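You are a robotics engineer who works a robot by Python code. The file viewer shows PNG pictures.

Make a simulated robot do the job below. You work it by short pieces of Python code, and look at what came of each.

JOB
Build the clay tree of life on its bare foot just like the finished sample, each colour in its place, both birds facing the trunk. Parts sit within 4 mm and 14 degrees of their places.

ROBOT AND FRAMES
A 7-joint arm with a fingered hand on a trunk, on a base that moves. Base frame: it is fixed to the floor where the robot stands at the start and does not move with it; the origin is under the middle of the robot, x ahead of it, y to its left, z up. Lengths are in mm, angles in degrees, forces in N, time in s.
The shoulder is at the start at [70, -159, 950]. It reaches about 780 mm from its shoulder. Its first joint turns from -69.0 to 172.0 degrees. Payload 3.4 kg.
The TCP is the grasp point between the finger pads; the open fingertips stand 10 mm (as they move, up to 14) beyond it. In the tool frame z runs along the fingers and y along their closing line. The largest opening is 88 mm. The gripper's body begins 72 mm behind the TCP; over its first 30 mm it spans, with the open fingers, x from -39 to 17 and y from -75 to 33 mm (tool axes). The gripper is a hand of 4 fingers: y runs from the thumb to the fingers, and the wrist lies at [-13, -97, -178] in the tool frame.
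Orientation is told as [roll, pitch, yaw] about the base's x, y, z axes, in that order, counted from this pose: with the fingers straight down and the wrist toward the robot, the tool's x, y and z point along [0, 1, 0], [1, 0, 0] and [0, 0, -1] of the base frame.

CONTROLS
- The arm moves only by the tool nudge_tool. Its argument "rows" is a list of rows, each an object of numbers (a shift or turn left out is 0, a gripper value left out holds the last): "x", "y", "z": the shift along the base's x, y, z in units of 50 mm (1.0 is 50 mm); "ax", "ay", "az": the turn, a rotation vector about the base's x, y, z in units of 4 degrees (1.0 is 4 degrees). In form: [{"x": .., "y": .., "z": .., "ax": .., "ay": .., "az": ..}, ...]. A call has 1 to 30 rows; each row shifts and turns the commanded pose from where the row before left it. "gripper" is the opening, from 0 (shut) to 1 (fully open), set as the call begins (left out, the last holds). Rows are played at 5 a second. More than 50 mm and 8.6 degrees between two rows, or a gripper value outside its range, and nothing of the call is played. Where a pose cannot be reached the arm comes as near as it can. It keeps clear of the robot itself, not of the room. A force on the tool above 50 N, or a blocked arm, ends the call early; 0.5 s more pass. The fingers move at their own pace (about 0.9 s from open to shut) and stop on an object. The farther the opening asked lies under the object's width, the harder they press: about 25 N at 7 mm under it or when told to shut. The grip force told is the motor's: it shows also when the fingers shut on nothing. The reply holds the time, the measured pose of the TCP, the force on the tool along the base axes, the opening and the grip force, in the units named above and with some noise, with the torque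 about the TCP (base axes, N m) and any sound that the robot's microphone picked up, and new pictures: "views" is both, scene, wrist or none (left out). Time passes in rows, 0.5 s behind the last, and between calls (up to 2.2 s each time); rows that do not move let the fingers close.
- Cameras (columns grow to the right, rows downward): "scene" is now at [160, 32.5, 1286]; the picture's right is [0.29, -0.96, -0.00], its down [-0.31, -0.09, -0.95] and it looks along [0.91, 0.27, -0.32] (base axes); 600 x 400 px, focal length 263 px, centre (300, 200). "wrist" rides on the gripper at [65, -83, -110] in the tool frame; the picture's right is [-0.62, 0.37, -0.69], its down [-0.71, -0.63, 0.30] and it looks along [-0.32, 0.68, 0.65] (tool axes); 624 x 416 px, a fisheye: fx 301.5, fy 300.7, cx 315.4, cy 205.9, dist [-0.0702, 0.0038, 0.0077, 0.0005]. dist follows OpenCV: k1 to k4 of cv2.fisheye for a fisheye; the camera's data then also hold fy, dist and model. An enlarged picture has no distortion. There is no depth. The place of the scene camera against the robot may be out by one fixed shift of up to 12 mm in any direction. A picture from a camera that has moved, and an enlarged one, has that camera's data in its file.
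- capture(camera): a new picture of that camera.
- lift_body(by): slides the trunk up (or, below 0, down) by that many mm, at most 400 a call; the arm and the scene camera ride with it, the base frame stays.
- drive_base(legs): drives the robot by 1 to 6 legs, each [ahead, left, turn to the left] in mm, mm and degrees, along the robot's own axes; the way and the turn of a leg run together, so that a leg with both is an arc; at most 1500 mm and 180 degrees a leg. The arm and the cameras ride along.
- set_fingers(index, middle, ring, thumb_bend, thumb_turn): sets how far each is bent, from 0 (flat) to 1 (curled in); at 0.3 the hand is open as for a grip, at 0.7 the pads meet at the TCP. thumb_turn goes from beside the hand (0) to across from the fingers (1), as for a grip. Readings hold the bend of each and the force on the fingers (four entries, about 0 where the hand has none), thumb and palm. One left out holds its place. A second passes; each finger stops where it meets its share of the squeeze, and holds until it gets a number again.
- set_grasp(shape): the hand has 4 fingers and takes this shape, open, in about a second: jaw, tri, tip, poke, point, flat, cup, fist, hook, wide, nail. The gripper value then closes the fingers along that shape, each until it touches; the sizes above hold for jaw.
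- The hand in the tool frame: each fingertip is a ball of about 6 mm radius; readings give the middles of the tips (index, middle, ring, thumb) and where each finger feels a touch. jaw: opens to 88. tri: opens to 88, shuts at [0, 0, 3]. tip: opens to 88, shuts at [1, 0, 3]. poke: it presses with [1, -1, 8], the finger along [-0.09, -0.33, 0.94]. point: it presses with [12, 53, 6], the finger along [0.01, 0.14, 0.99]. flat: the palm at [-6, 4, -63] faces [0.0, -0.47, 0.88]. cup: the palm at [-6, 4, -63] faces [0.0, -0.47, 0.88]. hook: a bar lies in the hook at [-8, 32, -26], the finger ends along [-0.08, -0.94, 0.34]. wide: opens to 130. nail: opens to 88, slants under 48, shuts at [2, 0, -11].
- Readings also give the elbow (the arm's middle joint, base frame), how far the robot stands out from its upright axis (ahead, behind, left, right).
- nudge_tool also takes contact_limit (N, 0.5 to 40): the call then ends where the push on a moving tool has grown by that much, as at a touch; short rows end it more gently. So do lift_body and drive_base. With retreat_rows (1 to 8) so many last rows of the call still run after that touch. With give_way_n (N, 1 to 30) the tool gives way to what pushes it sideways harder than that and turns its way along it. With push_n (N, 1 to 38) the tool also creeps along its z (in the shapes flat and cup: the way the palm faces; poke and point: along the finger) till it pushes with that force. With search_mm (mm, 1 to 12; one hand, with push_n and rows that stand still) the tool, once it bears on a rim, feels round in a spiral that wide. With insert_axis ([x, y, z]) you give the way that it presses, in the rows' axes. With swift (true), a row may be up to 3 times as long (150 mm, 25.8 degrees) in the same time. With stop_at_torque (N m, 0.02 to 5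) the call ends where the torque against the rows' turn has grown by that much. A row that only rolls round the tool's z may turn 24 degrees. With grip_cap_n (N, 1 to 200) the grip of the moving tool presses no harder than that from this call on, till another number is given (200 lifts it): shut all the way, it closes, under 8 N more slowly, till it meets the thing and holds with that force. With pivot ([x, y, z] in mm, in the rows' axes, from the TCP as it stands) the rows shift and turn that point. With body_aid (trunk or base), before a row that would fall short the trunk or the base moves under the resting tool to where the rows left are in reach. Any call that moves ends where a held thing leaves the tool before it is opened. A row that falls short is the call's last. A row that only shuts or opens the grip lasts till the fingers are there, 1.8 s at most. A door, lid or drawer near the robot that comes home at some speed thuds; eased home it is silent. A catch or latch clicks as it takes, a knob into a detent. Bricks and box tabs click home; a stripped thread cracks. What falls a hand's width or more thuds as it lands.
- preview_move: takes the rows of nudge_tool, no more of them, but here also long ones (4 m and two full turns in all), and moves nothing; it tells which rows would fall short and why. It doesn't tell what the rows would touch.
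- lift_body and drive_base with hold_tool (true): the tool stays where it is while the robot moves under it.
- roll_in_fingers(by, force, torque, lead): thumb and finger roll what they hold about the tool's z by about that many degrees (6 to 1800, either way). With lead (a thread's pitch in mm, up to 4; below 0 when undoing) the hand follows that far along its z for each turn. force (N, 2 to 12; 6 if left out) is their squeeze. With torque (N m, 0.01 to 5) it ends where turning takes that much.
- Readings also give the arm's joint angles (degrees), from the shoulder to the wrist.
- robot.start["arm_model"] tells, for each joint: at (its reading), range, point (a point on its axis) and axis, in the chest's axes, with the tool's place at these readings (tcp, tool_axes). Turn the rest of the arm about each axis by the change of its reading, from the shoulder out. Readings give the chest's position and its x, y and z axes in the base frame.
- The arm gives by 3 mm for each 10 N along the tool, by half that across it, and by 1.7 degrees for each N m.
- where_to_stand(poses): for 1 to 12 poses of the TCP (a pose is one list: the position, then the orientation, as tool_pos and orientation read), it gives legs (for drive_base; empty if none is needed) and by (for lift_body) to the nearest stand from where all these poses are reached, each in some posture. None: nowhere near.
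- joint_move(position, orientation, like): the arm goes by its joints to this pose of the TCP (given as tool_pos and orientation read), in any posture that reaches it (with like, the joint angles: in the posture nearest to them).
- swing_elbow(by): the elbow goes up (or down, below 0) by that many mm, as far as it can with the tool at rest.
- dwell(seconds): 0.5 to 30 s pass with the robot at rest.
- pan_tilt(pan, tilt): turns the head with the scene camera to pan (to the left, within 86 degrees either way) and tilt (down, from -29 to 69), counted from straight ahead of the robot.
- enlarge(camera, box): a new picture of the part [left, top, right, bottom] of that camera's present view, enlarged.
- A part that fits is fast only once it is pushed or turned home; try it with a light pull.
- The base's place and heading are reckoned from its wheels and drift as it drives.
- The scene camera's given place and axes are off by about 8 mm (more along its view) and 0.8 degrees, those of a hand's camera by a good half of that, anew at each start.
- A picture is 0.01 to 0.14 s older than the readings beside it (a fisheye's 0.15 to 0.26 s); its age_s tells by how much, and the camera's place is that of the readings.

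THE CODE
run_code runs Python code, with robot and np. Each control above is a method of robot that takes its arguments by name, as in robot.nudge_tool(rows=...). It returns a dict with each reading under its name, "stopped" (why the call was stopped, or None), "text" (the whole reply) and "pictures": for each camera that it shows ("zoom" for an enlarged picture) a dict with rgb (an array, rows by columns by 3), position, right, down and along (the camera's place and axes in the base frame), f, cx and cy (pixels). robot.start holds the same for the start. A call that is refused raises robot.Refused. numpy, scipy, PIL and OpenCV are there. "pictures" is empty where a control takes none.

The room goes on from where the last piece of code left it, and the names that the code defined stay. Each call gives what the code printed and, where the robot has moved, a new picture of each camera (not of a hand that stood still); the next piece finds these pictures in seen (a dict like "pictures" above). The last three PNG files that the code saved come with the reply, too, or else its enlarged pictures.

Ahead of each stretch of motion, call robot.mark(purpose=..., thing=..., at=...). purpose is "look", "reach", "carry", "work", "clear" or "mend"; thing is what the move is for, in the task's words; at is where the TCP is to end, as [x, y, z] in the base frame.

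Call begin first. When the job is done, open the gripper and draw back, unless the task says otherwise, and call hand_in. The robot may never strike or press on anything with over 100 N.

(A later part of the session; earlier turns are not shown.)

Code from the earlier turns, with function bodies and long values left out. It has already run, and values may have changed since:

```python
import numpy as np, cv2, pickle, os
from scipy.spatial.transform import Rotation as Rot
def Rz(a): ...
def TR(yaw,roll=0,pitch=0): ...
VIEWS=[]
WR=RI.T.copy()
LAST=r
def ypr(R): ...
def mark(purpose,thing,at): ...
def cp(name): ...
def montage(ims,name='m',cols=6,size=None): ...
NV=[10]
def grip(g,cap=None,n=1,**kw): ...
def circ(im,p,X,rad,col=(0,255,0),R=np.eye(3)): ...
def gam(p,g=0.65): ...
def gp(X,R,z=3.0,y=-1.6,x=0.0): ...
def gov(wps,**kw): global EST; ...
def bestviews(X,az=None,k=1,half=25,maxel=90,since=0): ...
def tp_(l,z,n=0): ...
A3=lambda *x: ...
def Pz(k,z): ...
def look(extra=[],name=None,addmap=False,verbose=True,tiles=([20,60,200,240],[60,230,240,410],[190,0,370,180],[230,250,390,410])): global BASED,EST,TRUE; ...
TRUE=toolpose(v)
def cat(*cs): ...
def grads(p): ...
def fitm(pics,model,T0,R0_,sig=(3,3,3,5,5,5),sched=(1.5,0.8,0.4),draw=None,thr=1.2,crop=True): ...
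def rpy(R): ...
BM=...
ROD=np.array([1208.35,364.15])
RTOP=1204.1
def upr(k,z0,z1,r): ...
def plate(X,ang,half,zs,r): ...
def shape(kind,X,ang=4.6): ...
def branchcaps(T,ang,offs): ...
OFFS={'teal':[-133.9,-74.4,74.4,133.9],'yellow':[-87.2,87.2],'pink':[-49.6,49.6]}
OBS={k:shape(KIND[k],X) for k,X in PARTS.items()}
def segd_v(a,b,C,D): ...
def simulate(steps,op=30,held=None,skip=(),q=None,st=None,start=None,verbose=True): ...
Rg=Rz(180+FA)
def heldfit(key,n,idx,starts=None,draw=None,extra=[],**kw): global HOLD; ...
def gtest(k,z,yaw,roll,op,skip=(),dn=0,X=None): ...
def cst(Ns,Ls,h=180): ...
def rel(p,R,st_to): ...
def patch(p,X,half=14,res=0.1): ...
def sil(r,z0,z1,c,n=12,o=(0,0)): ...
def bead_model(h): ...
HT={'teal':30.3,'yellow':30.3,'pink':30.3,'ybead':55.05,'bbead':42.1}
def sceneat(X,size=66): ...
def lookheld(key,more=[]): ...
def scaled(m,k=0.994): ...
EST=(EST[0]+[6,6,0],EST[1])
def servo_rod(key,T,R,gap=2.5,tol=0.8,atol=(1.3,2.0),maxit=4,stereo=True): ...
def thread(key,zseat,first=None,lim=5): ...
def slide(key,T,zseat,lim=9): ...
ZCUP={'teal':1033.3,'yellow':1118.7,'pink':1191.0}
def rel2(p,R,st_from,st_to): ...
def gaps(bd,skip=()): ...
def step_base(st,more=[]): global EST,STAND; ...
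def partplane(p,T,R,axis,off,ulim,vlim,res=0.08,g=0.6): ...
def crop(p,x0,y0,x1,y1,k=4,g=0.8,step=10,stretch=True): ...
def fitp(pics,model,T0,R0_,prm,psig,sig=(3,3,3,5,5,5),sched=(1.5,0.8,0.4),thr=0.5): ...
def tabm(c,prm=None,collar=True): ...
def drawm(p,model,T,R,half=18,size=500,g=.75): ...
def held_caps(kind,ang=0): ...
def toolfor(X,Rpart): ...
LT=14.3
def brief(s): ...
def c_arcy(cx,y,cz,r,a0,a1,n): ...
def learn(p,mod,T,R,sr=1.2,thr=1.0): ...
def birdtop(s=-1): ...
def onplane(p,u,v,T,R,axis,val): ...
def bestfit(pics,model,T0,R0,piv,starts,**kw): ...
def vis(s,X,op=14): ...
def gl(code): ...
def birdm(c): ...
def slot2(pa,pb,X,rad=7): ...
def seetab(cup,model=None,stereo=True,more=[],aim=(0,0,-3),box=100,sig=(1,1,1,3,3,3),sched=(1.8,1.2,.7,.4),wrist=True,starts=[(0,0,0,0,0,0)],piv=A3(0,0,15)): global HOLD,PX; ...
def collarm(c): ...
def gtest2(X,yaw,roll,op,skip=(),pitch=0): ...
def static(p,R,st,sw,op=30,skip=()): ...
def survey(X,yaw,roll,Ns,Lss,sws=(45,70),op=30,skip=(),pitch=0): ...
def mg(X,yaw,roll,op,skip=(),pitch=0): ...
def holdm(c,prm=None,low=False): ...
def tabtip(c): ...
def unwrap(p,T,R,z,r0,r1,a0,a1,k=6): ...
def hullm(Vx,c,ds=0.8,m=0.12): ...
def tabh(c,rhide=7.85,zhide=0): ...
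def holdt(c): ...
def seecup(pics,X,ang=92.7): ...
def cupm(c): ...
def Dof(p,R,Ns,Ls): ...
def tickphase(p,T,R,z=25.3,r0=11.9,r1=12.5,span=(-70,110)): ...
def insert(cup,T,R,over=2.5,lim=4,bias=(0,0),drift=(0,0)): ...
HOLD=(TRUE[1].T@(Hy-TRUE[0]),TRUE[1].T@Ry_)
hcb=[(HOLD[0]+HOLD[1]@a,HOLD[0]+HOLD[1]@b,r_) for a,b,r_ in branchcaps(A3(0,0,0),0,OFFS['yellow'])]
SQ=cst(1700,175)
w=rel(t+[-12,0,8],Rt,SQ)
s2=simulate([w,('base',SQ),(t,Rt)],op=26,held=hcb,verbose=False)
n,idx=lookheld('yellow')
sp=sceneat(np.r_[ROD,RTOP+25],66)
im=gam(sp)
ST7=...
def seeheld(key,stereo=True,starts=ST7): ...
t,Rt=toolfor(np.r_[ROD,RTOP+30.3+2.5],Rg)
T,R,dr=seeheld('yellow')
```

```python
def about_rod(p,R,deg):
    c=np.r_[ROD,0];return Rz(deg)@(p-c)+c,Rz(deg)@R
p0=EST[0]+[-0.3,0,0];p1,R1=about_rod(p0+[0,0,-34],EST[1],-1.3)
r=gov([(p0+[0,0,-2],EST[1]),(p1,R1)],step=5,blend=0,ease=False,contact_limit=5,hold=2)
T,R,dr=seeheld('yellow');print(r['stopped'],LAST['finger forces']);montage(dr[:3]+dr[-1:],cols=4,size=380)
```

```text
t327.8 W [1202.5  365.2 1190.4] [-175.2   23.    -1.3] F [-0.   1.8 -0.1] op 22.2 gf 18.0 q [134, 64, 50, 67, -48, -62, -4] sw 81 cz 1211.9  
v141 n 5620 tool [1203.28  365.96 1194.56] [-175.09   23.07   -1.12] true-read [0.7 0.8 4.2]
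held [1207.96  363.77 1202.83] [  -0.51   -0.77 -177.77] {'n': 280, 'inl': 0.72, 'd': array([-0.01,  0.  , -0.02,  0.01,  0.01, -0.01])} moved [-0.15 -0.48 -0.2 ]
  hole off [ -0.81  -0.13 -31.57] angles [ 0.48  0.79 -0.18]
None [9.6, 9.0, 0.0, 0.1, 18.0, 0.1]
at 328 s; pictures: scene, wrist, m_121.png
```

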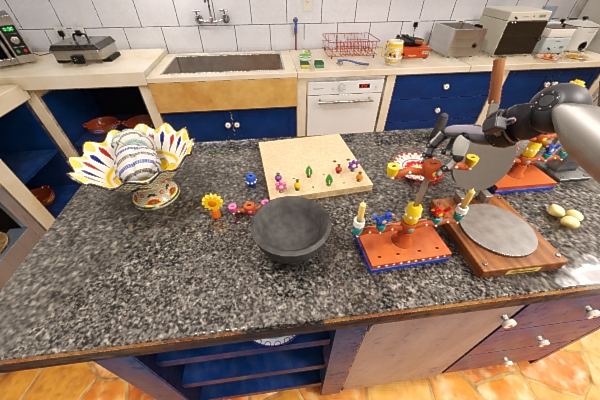

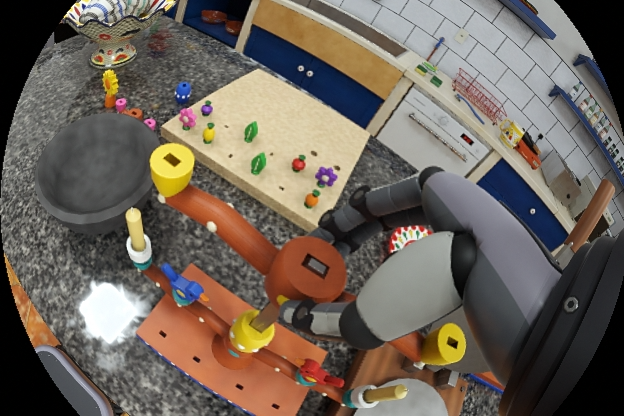

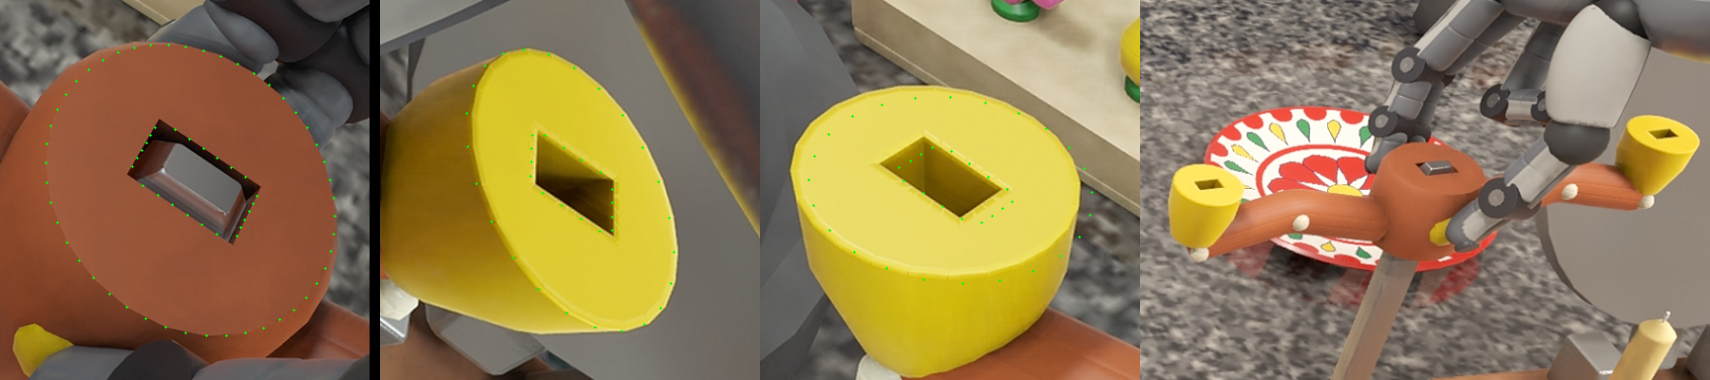

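```python
def slide2(key,T,zseat,lim=9,over=2.5,gain=.25):
    F=WR@np.array(LAST.get('mean force',LAST['wrist_force']));p0=EST[0].copy();dz=T[2]-HT[key]-zseat-6;s=np.clip(F[:2]*gain,-1.2,1.2);print('F',F.round(1))
    if dz>12:
        r=gov([(p0+np.r_[s,-8],None),(p0+np.r_[s,-dz],None)],step=10,blend=0,ease=False,contact_limit=lim)
        if r['stopped']: return r
        s=0*s;dz=0
    return gov([(EST[0]+np.r_[s,-dz-6-over],None)],step=3,ease=False,contact_limit=4,hold=2)
r=slide2('yellow',T,1083.6,over=3)
T,R,dr=seeheld('yellow');print(r['stopped'],LAST['finger forces'],'bottom',T[2]-30.3);montage(dr[:3]+dr[-1:],cols=4,size=380)
```

```text
F [-0.   1.8 -0.1]
t331.6 W [1201.8  366.5 1107.8] [-175.5   23.3   -1.2] F [ 1.2  1.8 -0.9] op 22.5 gf 18.5 q [127, 68, 47, 73, -47, -51, -7] sw 77 cz 1211.9  
t332.7 W [1203.1  366.7 1099.8] [-175.6   23.3   -1.2] F [1.3 2.1 1. ] op 22.5 gf 18.1 q [126, 68, 47, 73, -47, -50, -8] sw 76 cz 1213.2  
v143 n 3413 tool [1203.06  366.25 1104.07] [-175.51   23.18   -1.03] true-read [-0.1 -0.4  4.3]
held [1208.54  363.31 1113.78] [  -0.33   -0.16 -178.59] {'n': 260, 'inl': 0.75, 'd': array([ 0.  , -0.02,  0.01,  0.  ,  0.11, -0.01])} moved [ 0.82 -0.72  1.43]
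  hole off [   0.1    -0.67 -120.62] angles [ 0.32  0.17 -0.99]
None [9.5, 8.0, 0.0, 0.1, 18.6, 0.1] bottom 1083.4793516218397
at 333 s; pictures: scene, wrist, m_122.png
```

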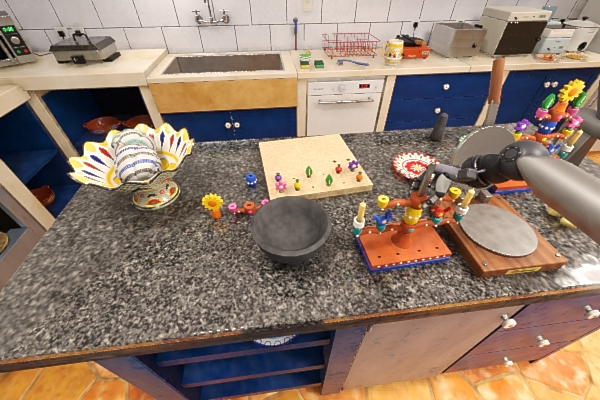

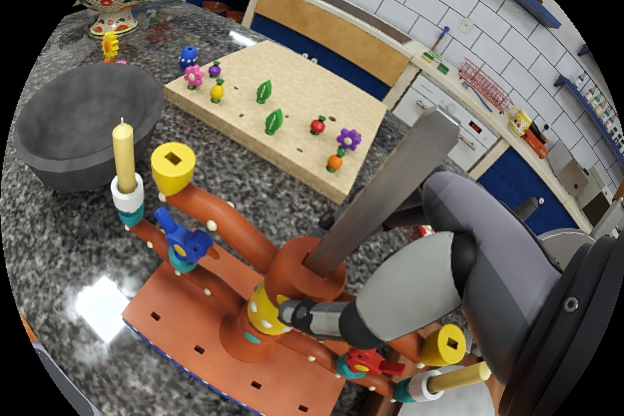

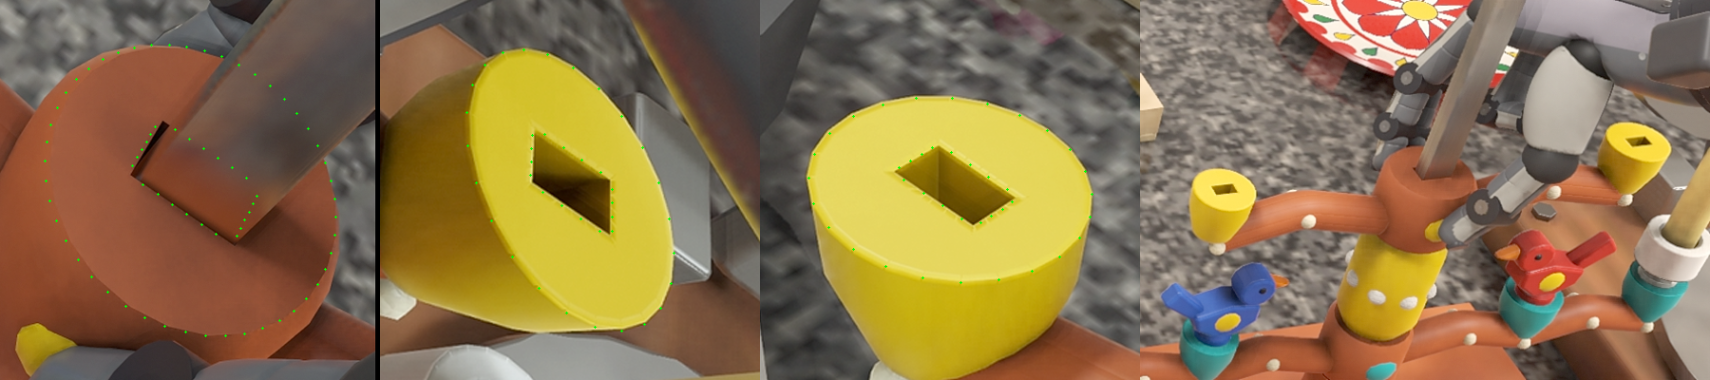

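```python
OBS['yellow']=branchcaps(T,181.4,OFFS['yellow']);ZCUP['yellow']=1117.8
def cycle(k,zp,yaw,roll,op,cup,Lss,SQs,exit_,dyaw=-2.2,Ns=1532,zt=None,pitch=0,kind=None,up=150,verbose=True):
    Rk=TR(yaw,roll,pitch);tk=gp(Pz(k,zp),Rk,y=-2.3);Rp=TR(yaw+dyaw,roll,pitch);tpl=gp(cup+[0,0,zp-949.7],Rp,y=-2.3)
    for Ls in Lss:
        SP=cst(Ns,Ls);w=rel(tk+[15,0,up],Rk,SP)
        s=simulate(exit_+[w,('base',SP),(tk+[0,0,60],Rk),(tk,Rk)],op=op,skip=(k,),verbose=False);print(yaw,roll,'Ls',Ls,w[0].round(),brief(s))
        if s['mm'][0]<0: continue
        for Nq,Lq in SQs:
            SQ=cst(Nq,Lq if Lq is not None else Ls);w2=rel2(tpl+[-15,0,0],Rp,SP,SQ)[0];w2[2]=zt or tpl[2]+55
            s2=simulate([(tk+[0,0,70],Rk),(w2,Rp),('base',SQ),(tpl+[0,0,36],Rp),(tpl,Rp)],op=op,q=s['q'],st=s['st'],start=s['start'],skip=(k,'floor'),verbose=False);print('      ',Nq,Lq,brief(s2),vis(s2,cup+[0,0,6],12)[0])
ex=[(EST[0]+[0,0,120],EST[1])]
s=simulate(ex,op=52,verbose=False);print(brief(s))
for roll in(-20,-10):
    cycle('pinkfl',974,184.6,roll,28,tp_(-87.2,1117.8),(100,175),[(1700,None)],ex)
```

```text
mm (34, 1) D 517 head 346 arm [(33, 'rod', 'flange')] [(6, 'yellow', 'thumb1'), (11, 'rod', 'palm2')] sw 81 q [136, 62, 50, 63, -47, -66, -4]
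184.6 -20 Ls 100 [1139.  132. 1127.] mm (30, 1) D 517 head 303 arm [(33, 'rod', 'flange')] [(-4, 'yellow', 'thumb1'), (3, 'rod', 'thumb1')] sw 30 q [116, 10, 28, 77, -98, -38, 65]
       1700 None mm (15, 1) D 482 head 321 arm [] [(18, 'yellow', 'index1'), (22, 'pfruit', 'index2')] sw 53 q [153, 48, 20, 96, -90, -47, 28] (4, 'cam')
184.6 -20 Ls 175 [1139.   57. 1127.] mm (22, 2) D 517 head 280 arm [(33, 'rod', 'flange')] [(-4, 'yellow', 'thumb1'), (3, 'rod', 'thumb1')] sw 27 q [114, -1, 30, 70, -91, -42, 65]
       1700 None mm (16, 1) D 500 head 299 arm [] [(18, 'yellow', 'index1'), (22, 'pfruit', 'index2')] sw 44 q [151, 37, 22, 101, -89, -47, 41] (3, 'thumb1')
184.6 -10 Ls 100 [1139.  132. 1127.] mm (31, 1) D 517 head 318 arm [(33, 'rod', 'flange')] [(-4, 'yellow', 'thumb1'), (3, 'rod', 'thumb1')] sw 32 q [117, 15, 29, 78, -93, -30, 63]
       1700 None mm (17, 1) D 480 head 332 arm [] [(19, 'yellow', 'index1'), (22, 'pfruit', 'index2')] sw 61 q [151, 54, 25, 92, -81, -48, 21] (3, 'cam')
184.6 -10 Ls 175 [1139.   57. 1127.] mm (27, 2) D 517 head 293 arm [(33, 'rod', 'flange')] [(-4, 'yellow', 'thumb1'), (3, 'rod', 'thumb1')] sw 29 q [115, 4, 31, 73, -88, -34, 66]
       1700 None mm (17, 1) D 493 head 312 arm [] [(19, 'yellow', 'index1'), (22, 'pfruit', 'index2')] sw 52 q [151, 44, 25, 99, -82, -45, 35] (3, 'thumb1')
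at 333 s; pictures: none, as the robot has not moved
```

```python
ex=[(EST[0]+[0,0,124],EST[1]),(A3(1165,290,1232),TR(184.6,12))]
cycle('pinkfl',974,184.6,-17,28,tp_(-87.2,1117.8),(110,150),[(1715,None)],ex)
print(gtest2(Pz('pinkfl',974),184.6,-17,28,()))
print(bestviews(Pz('pinkfl',972),az=4.6,k=4,since=len(VIEWS)-60))
```

```text
184.6 -17 Ls 110 [1139.  122. 1127.] mm (31, 1) D 518 head 299 arm [(33, 'rod', 'flange')] [(-4, 'yellow', 'thumb1'), (3, 'rod', 'thumb1')] sw 27 q [117, 8, 26, 77, -94, -35, 65]
       1715 None mm (18, 1) D 483 head 317 arm [] [(19, 'yellow', 'index1'), (22, 'pfruit', 'index2')] sw 51 q [150, 45, 21, 92, -84, -45, 26] (5, 'thumb1')
184.6 -17 Ls 150 [1139.   82. 1127.] mm (25, 2) D 518 head 286 arm [(33, 'rod', 'flange')] [(-4, 'yellow', 'thumb1'), (3, 'rod', 'thumb1')] sw 26 q [116, 2, 27, 73, -90, -37, 66]
       1715 None mm (18, 1) D 491 head 306 arm [] [(19, 'yellow', 'index1'), (22, 'pfruit', 'index2')] sw 46 q [150, 40, 22, 95, -84, -44, 33] (4, 'thumb1')
[('pinkfl', (7, 'thumb1')), ('pfruit', (17, 'middle2'))]
[('v127_3', 30), ('v125_3', 32), ('v123_4', 35), ('v143_5', 30)]
at 333 s; pictures: none, as the robot has not moved
```

```python
Ty=T.copy()
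mark('clear','yellow branch',ex[0][0])
grip(52/88,200)
r=gov(ex[:1],step=24,hold=1)
u_=Rg@A3(0,1,0)
n=look([(Ty+u_*87.2+[0,0,4],80)]);sp=sceneat(Ty,70);dr=[]
T,R,i_=fitm([cp(n+'_0'),sp],BM['yellow'],Ty,Rz(181.4),sched=(2.5,1.5,.8,.4),draw=dr);print(T-np.r_[ROD,1113.8],rpy(R),i_);Ty=T.copy();Ryb=R.copy()
montage(dr+[gam(sp)])
```

```text
t334.3 W [1201.7  366.  1098.7] [-175.6   23.3   -1.2] F [0.5 0.9 0.4] op 51.0 gf 0.0 q [126, 68, 47, 73, -47, -50, -8] sw 76 cz 1212.9  
   tips [[6.9, 32.1, 2.9], [-7.4, 31.6, 3.8], [-21.3, -6.2, -47.0], [-0.5, -32.3, 1.6]] ff [0.0, 0.0, 0.0, 0.1, 0.1, 0.1] tq [-0.03, 0.01, 0.0]
t336.2 W [1202.2  365.5 1224.7] [-175.6   23.3   -1.2] F [-0.4  1.2 -0.4] op 51.1 gf 0.1 q [137, 61, 50, 63, -47, -66, -3] sw 82 cz 1211.9  
v145 n 6246 tool [1203.65  364.48 1226.08] [-175.58   23.17   -1.08] true-read [ 1.4 -1.   1.4]
[ 0.36 -1.03  0.05] [  -0.39   -0.16 -178.57] {'n': 172, 'inl': 0.94, 'd': array([ 0.17, -0.19,  0.07,  0.39,  0.17,  0.03])}
at 336 s; pictures: scene, wrist, m_123.png
```

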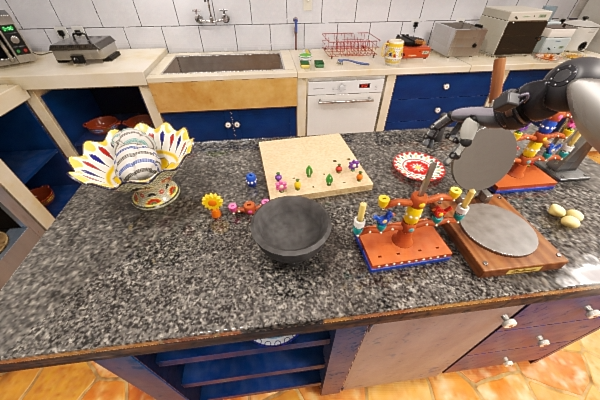

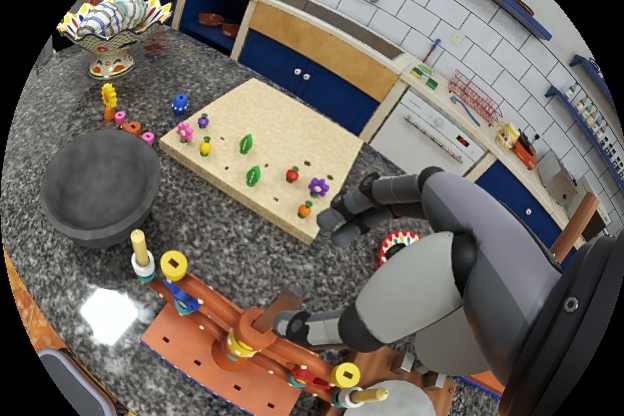

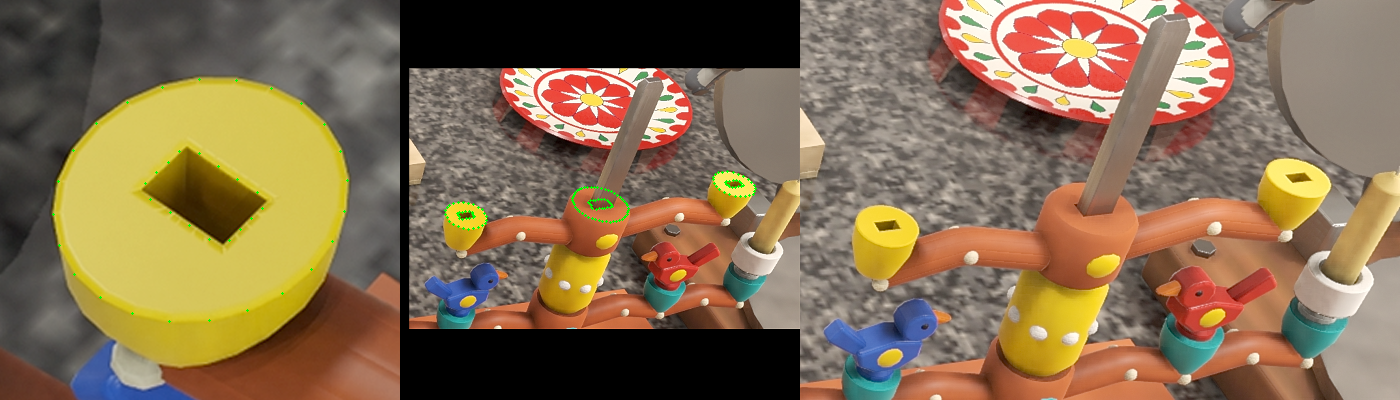

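```python
Rk=TR(184.6,-17);tk=gp(Pz('pinkfl',973.5),Rk,y=-2.3);SP=cst(1532,130);w=rel(tk+[15,0,150],Rk,SP)
mark('reach','pink flower',tk)
r=gov([(A3(1170,300,1236),TR(184.6,13)),w],step=34,rstep=7,blend=30,gripper=30/88)
n=step_base(SP)
r=gov([(tk+[0,0,75],Rk),(tk+[0,0,36],Rk)],step=22,blend=12,hold=2)
Tf=Pz('pinkfl',949.7);n=look([(Tf+[0,0,18],110)]);print(TRUE[0]-tk)
sp=sceneat(Tf+[0,0,20],44);p=cp(n+'_0');Rf=Rz(94.6)
im=gam(p,.7);circ(im,p,Tf+[0,0,2.85],7.85);circ(im,p,Tf,7.85,(255,0,0))
montage([im,gam(sp),partplane(p,Tf,Rf,'y',-6,(-28,28),(-3,50),res=.1),partplane(sp,Tf,Rf,'y',-6,(-28,28),(-3,50),res=.1)],cols=2,size=530)
```

```text
t338.8 W [1136.6  102.3 1123.3] [-175.5  -16.7    0.2] F [ 0.1 -0.4  0.8] op 28.6 gf 0.1 q [132, 13, 38, 79, -80, -50, 47] sw 36 cz 1213.0  
t340.7 W [ 972.1   60.7 1122.7] [-175.5  -16.6    0.2] F [-0.7 -0.6  0.5] op 28.6 gf 0.1 q [132, 13, 38, 79, -80, -49, 47] sw 36 cz 1213.7  
base [1602.4  -30.4 -180. ] wanted [1601.9  -28.6  180. ] [683.0, 260.0, 250.0, 282.0]
rebased [-0.  7.] base [1609.  -29. -180.]
v147 n 5498 tool [ 978.87   62.41 1128.17] [-175.49  -16.63   -0.05] true-read [ 0.  -0.   5.5]
t342.5 W [ 964.3   60.6 1008.5] [-175.3  -17.1    0.4] F [0.2 0.1 0.1] op 28.6 gf 0.0 q [119, 7, 31, 75, -88, -39, 58] sw 30 cz 1212.5  
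rebased [-0.   4.6] base [1604.3  -29.6 -180. ]
v148 n 3340 tool [ 959.73   60.26 1013.43] [-175.46  -17.2     0.38] true-read [-0.  -0.   4.9]
[ 0.23  0.2  37.06]
at 343 s; pictures: scene, wrist, m_124.png
```

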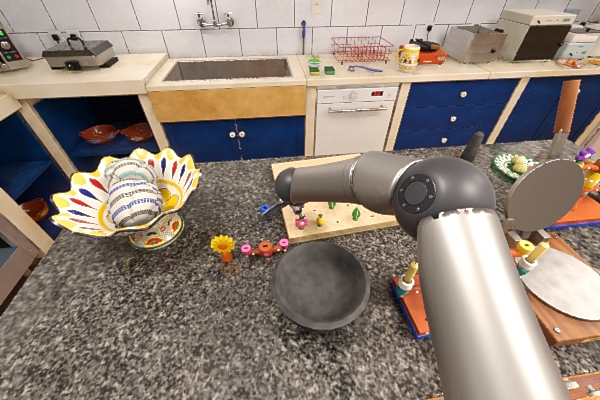

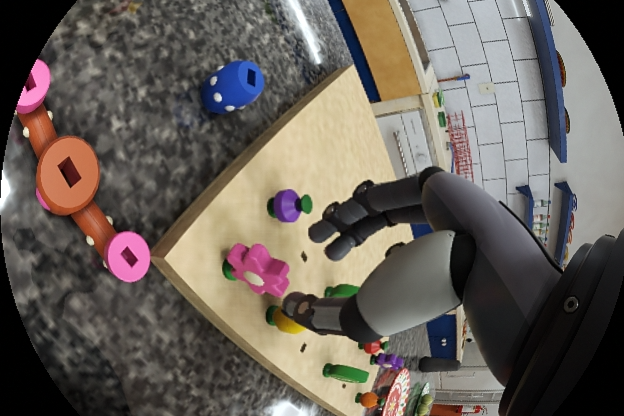

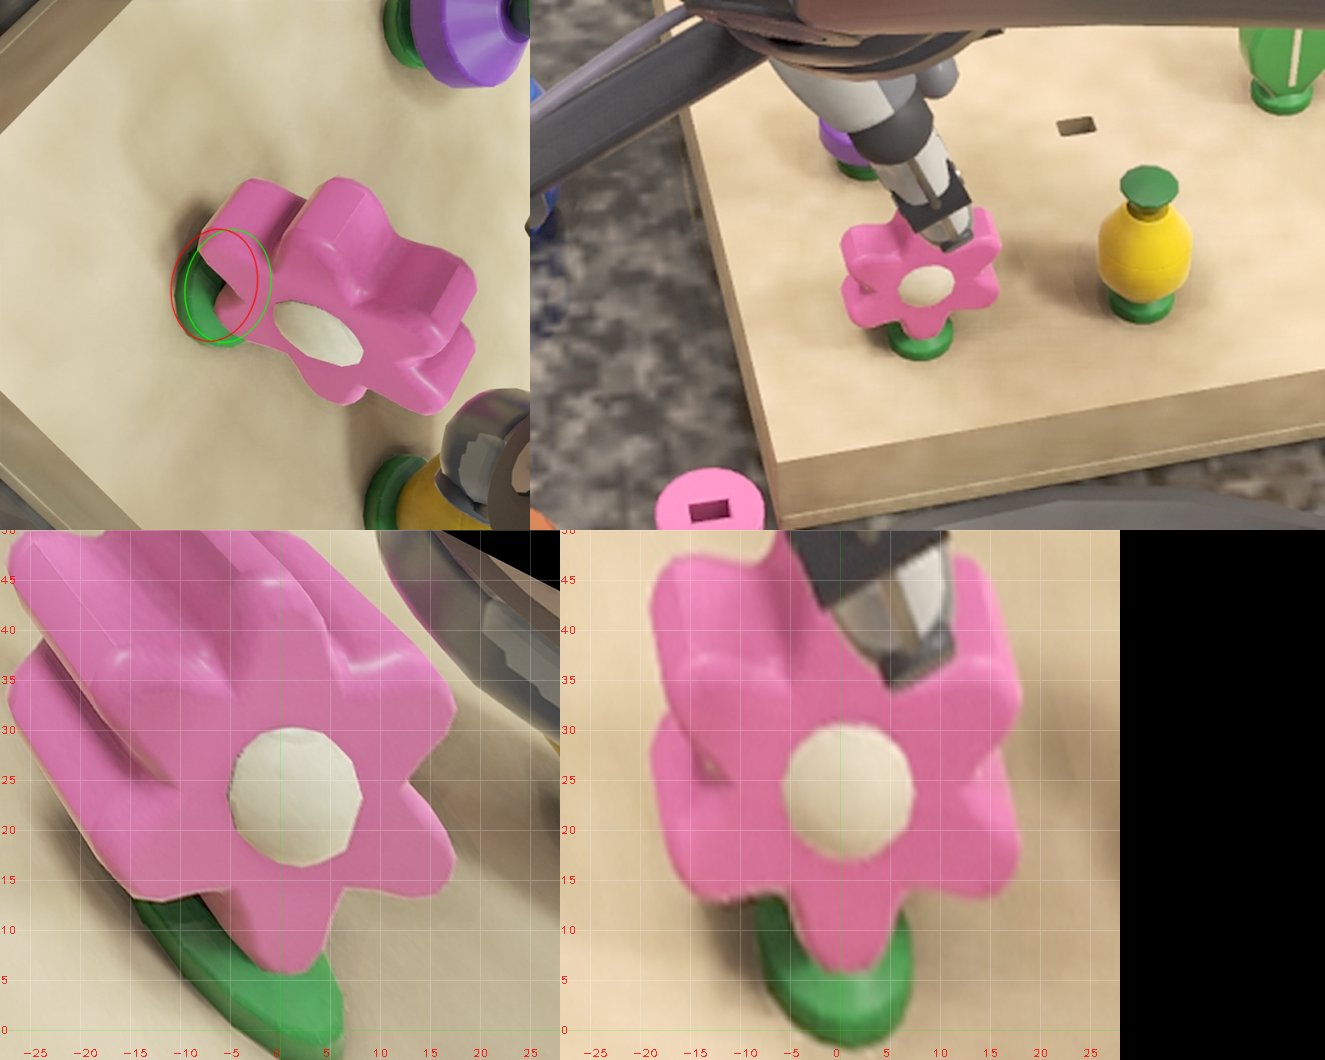

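```python
Tf,Rf2,i_=fitm([p,sp],collarm,Tf,Rf,sig=(1,1,.01,.01,.01,.01),sched=(1.5,.8,.4));print(Tf-Pz('pinkfl',949.7),i_)
tk=gp(Tf+[0,0,24.3],Rk,y=-2.0)
r=gov([(tk+[0,0,26],Rk),(tk,Rk)],step=10,blend=0,contact_limit=3,hold=2)
n=look([(Tf+[0,0,18],110)]);print(TRUE[0]-tk,r['stopped'],LAST['finger forces'],TRUE[1].T@(Tf+[0,0,24.5]-TRUE[0]));nb=n
p=cp(n+'_0');im=gam(p,.7);circ(im,p,Tf+[0,0,2.85],7.85);circ(im,p,Tf,7.85,(255,0,0));montage([im])
```

```text
[-0.18  0.87  0.01] {'n': 88, 'inl': 0.72, 'd': array([-0.18,  0.87,  0.01,  0.  , -0.  ,  0.  ])}
t345.1 W [957.1  60.4 970.4] [-175.4  -16.7   -0.2] F [0.  0.4 0.1] op 28.6 gf 0.0 q [114, 6, 29, 73, -94, -36, 65] sw 29 cz 1213.6  
v150 n 2014 tool [958.69  61.09 974.92] [-175.46  -16.71   -0.21] true-read [1.6 0.7 4.5]
[-0.93  0.15 -1.96] None [0.0, 0.0, 0.0, 0.0, 0.0, 0.0] [-0.43 -2.91  0.86]
at 345 s; pictures: scene, wrist, m_125.png
```

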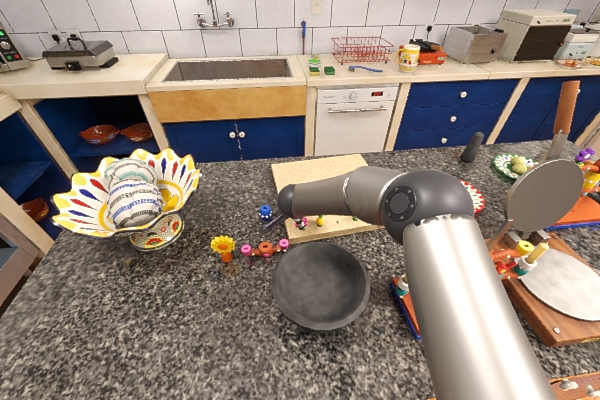

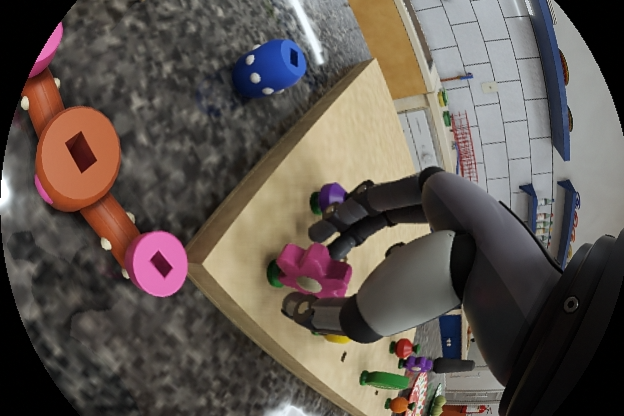

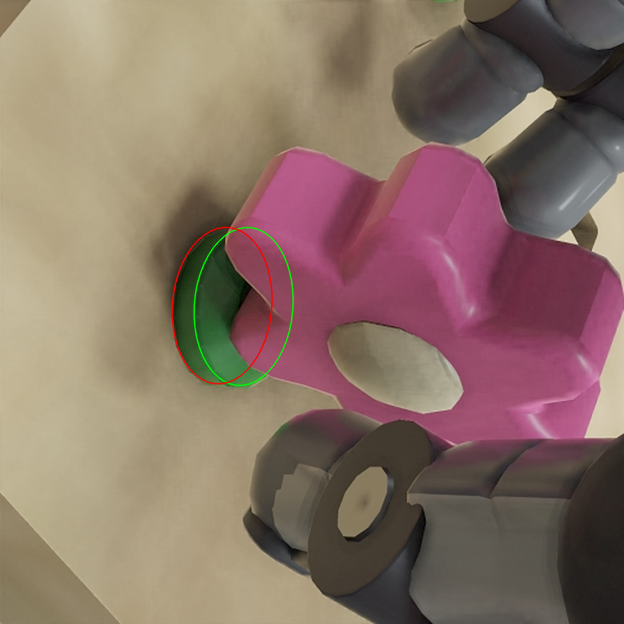

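```python
HOLD=(TRUE[1].T@(Tf-TRUE[0]),TRUE[1].T@Rf)
r=grip(0,10,n=2)
CUP=Ty+Ryb@A3(0,87.2,4);print(CUP)
mark('carry','pink flower',CUP+[0,0,25])
p0=EST[0].copy()
r=gov([(p0+[0,0,16],None),(p0+[0,0,62],None)],step=11,blend=0,hold=2)
SF=[(dx,dy,0,a_,b_,0) for dx,dy in[(0,0),(0,1.5),(0,-1.5)] for a_,b_ in[(0,0),(4,0),(-4,0),(0,3),(0,-3)]]
def tabc(c): return cat(tabh(c),collarm(c))
T,R,dr=seetab(Tf,tabc,aim=(0,0,6),box=104,sig=(1,1,1,3,3,2),piv=A3(0,0,23),starts=SF);print(LAST['finger forces'])
montage(dr+[gam(PX[0])])
```

```text
t346.7 W [957.6  61.1 970.9] [-175.4  -16.7   -0.2] F [ 0.  -0.1  0.2] op 3.9 gf 10.4 q [114, 6, 29, 74, -94, -36, 65] sw 29 cz 1213.6  
   tips [[7.6, 8.0, 4.3], [-7.3, 8.8, 3.9], [-21.5, -6.4, -50.6], [0.9, -10.8, 2.6]] ff [5.7, 4.5, 0.0, 0.0, 10.3, 0.1] tq [-0.03, 0.01, -0.02]
[1210.9   275.92 1117.26]
t348.6 W [ 958.5   61.1 1032.8] [-175.4  -16.7   -0.2] F [-0.2 -0.5 -0.3] op 4.4 gf 10.3 q [122, 8, 31, 76, -86, -40, 56] sw 31 cz 1213.6  
v151 collar-cup [-0.06  0.82 63.1 ] tip-cup [ 0.57  1.33 48.82] rpy [-2.72 -1.77 96.07] moved [-0.98  0.47  1.09] 151 0.79
[6.9, 4.1, 0.0, 0.0, 11.1, 0.0]
at 349 s; pictures: scene, wrist, m_126.png
```

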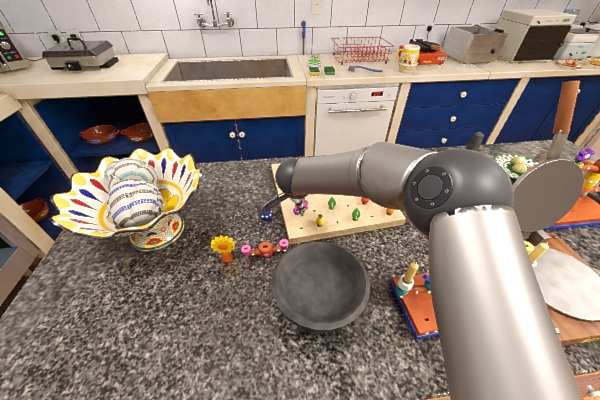

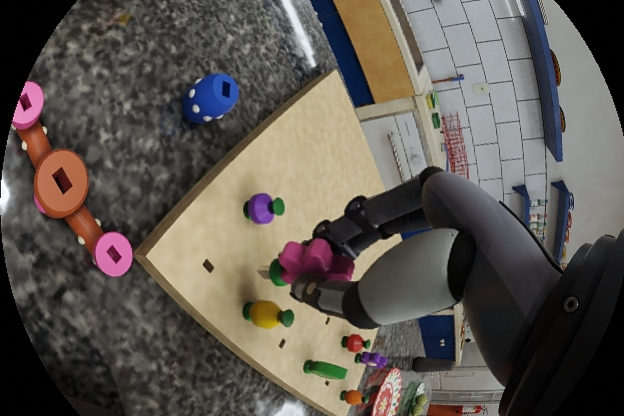

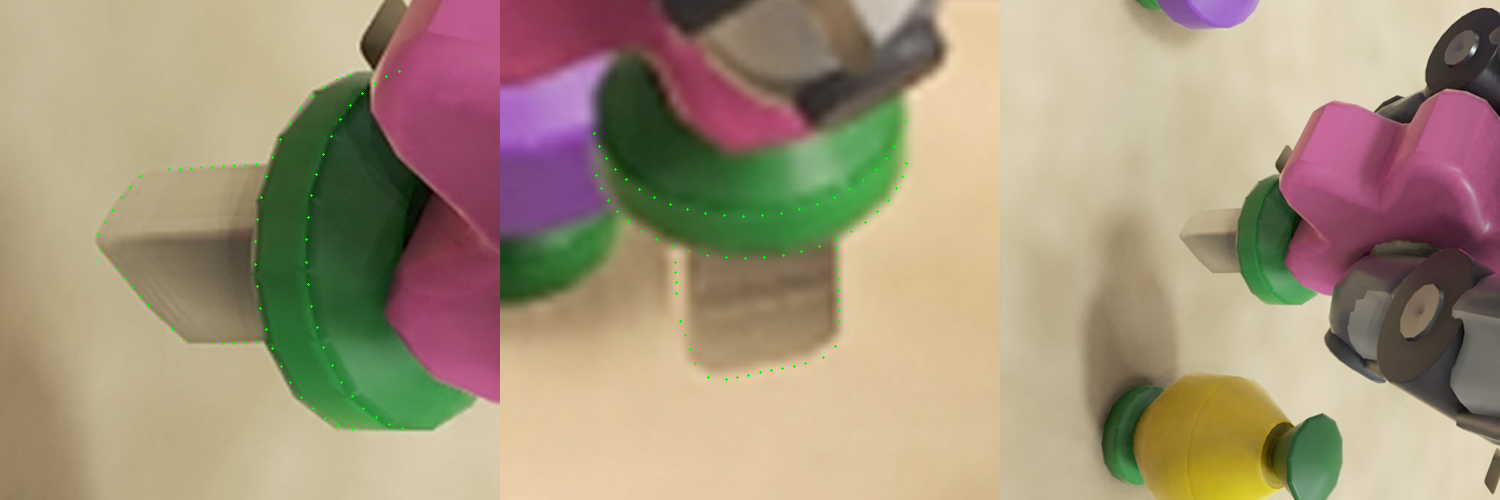

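```python
def carry(cup,RP,SQ,hc,off=(-15,-10,30),gap=20,pre=None,op=12,mind=8,post=None,go=True,step=30):
    t,Rt=toolfor(cup+[0,0,LT+gap],RP);w=rel(t+np.array(off,float),Rt,SQ);pre=[(EST[0]+[0,0,30],EST[1])] if pre is None else pre;post=[(t+np.array(o,float),Rt) for o in (post or [])]
    s2=simulate(pre+[w,('base',SQ)]+post+[(t,Rt)],op=op,held=hc,verbose=False);print(ypr(Rt).round(1),w[0].round(),brief(s2),vis(s2,cup+[0,0,gap+4],op))
    if not go: return
    assert s2['mm'][0]>10 and s2['D']<560 and min([x[0] for x in s2['gaps'].values()]+[99])>=mind and min([x[0] for k,x in s2['gaps'].items() if k.startswith('ARM')]+[99])>=20
    gov(pre+[w],step=step,blend=25);step_base(SQ);gov(post+[(t,Rt)],step=18,blend=12,hold=2)
OBS.pop('pinkfl',None);hc=held_caps('flower',-90)
print([(a.round(),b.round()) for a,b,_ in shape('flower',A3(0,0,0),-90)][:2])
carry(CUP,Rz(91.9),cst(1715,130),hc)
T,R,dr=seetab(CUP,tabc,aim=(0,0,0),box=104,sig=(1,1,1,3,3,2),more=[(CUP,80)],piv=A3(0,0,23),starts=SF[:5]);print(LAST['finger forces'])
n='v%d'%(NV[0]-1);C2,d2=seecup([cp(n+'_1'),PX[1]],CUP,91.4);montage(dr+d2,cols=4,size=380)
```

```text
[(array([-13.,  -0.,  14.]), array([13.,  0., 14.])), (array([-14.,  -0.,  24.]), array([14.,  0., 24.]))]
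[-179.6  -14.9   -2.9] [1015.  265. 1206.] mm (17, 1) D 485 head 312 arm [] [(14, 'yellow', 'held4')] sw 52 q [153, 45, 23, 93, -84, -47, 31] [(14, 'thumb1'), (15, 'cam')]
t351.3 W [1013.9  264.5 1202.6] [-179.4  -15.    -2.8] F [ 0.1  0.5 -0.3] op 5.9 gf 10.1 q [150, 40, 27, 86, -78, -50, 26] sw 51 cz 1212.8  
t353.2 W [1195.3  265.5 1202. ] [-179.4  -15.1   -3. ] F [ 0.1 -0.4 -1.4] op 5.2 gf 9.5 q [150, 40, 27, 86, -78, -50, 26] sw 51 cz 1213.4  
base [1786.8  -28.1 -180.1] wanted [1784.9  -28.6  180. ] [632.0, 259.0, 249.0, 407.0]
rebased [0.1 3.7] base [1783.9  -27.9 -180. ]
v153 n 4786 tool [1191.79  264.42 1203.55] [-179.4   -15.07   -2.75] true-read [0.  0.  1.6]
t354.5 W [1206.5  275.1 1175.3] [-179.3  -15.    -3. ] F [ 0.2  0.3 -0.1] op 5.2 gf 9.9 q [153, 43, 23, 93, -83, -47, 30] sw 52 cz 1213.4  
rebased [0.  4.6] base [1788.6  -28.3 -180. ]
v154 collar-cup [ 2.12 -1.   37.45] tip-cup [ 2.45 -0.9  23.15] rpy [-1.35 -0.24 95.9 ] moved [ 1.13 -0.28  0.39] 157 0.9
[5.9, 4.3, 0.0, 0.1, 10.4, 0.1]
cup [1210.71  276.56 1117.07] [-0.19  0.64 -0.19] 92.04 124 0.86
at 354 s; pictures: scene, wrist, m_127.png
```

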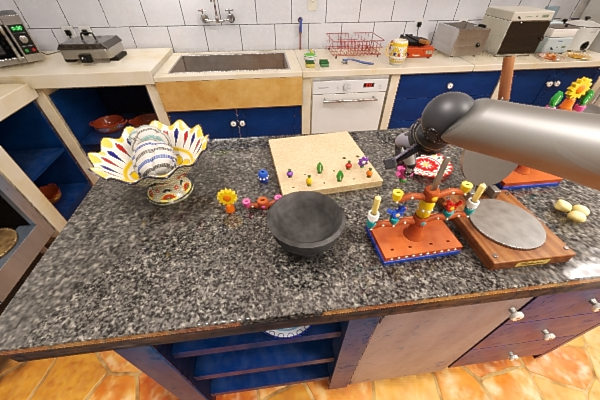

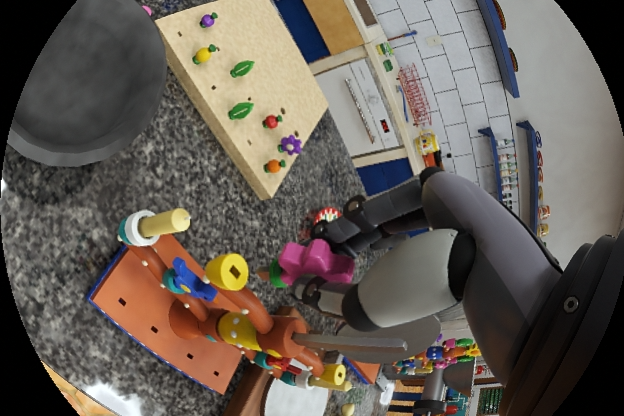

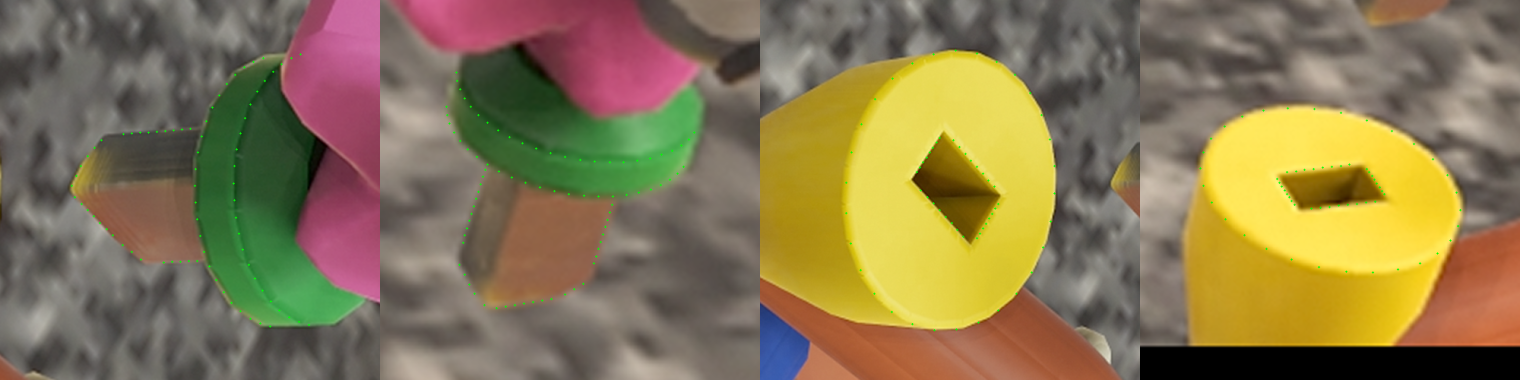

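```python
CUP=C2;t,Rt=toolfor(CUP+[0,0,LT+3],Rz(93.3))
r=gov([(t,Rt)],step=9,rstep=2,hold=2)
T,R,dr=seetab(CUP,tabc,aim=(0,0,0),box=104,sig=(1,1,1,3,3,1),piv=A3(0,0,23),starts=SF[:5]);montage(dr)
```

```text
t355.9 W [1211.   279.4 1153.3] [178.  -14.7  -4.4] F [ 0.2 -0.3 -0.3] op 5.7 gf 10.1 q [152, 43, 20, 95, -88, -43, 38] sw 49 cz 1213.4  
v156 collar-cup [-0.25  1.14 15.27] tip-cup [-0.46  1.2   0.97] rpy [ 0.85 -0.26 90.59] moved [-0.16 -0.31  0.  ] 155 0.92
at 356 s; pictures: scene, wrist, m_128.png
```

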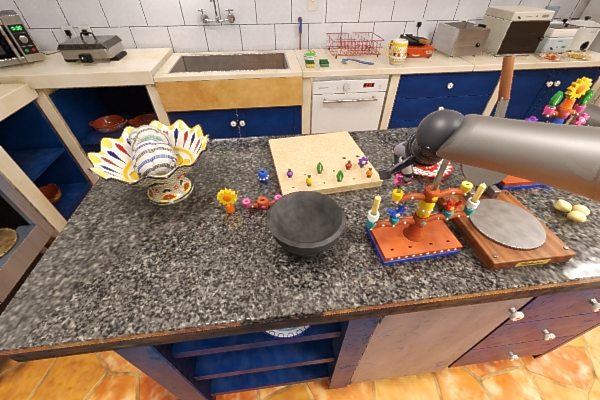

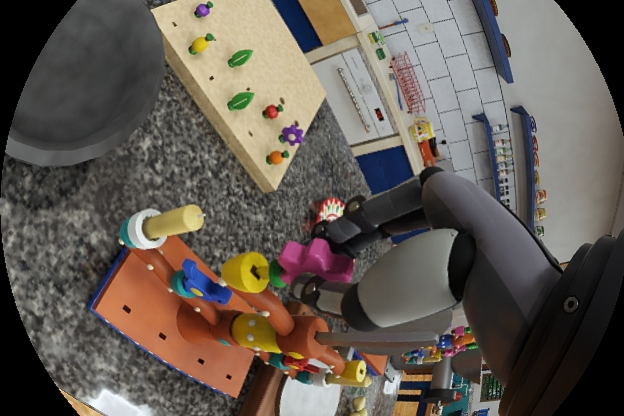

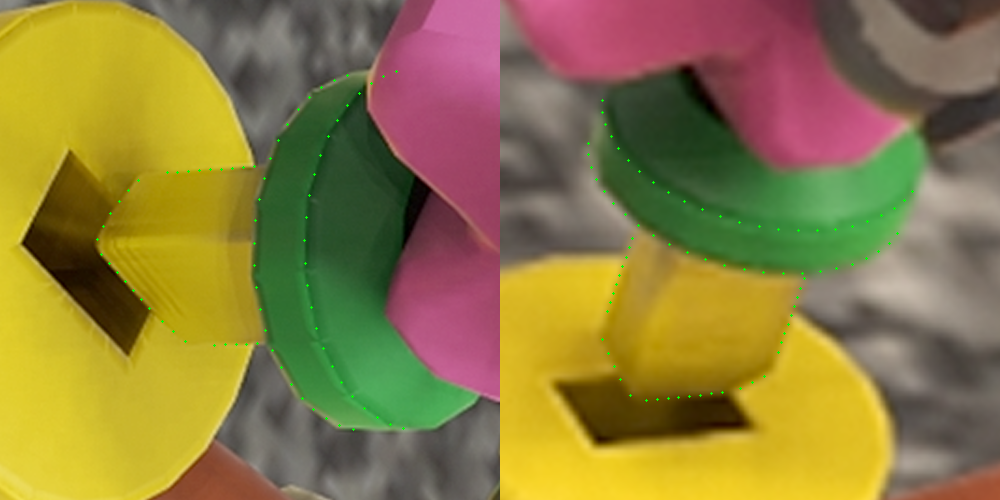

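```python
r=insert(CUP,T,R,over=1.2,lim=3,drift=(1.2,0))
T,R,dr=seetab(CUP,collarm,aim=(0,0,0),box=104,sig=(1,1,1,2,2,.05),piv=A3(0,0,23));montage(dr+[gam(PX[1])])
```

```text
t357.6 W [1209.4  276.6 1137.7] [178.  -14.7  -4.4] F [-0.1  0.3 -0.2] op 4.6 gf 9.5 q [151, 43, 20, 97, -91, -42, 41] sw 49 cz 1213.2  
insert: stopped None force [-0.13, 0.25, -0.22] ff [6.6, 3.8, 0.1, 0.0, 10.4, 0.1]
v158 collar-cup [ 0.61 -0.76  0.28] tip-cup [  1.06  -1.35 -14.  ] rpy [-1.75  2.39 90.53] moved [ 0.45 -0.32 -0.23] 95 0.69
at 358 s; pictures: scene, wrist, m_129.png
```

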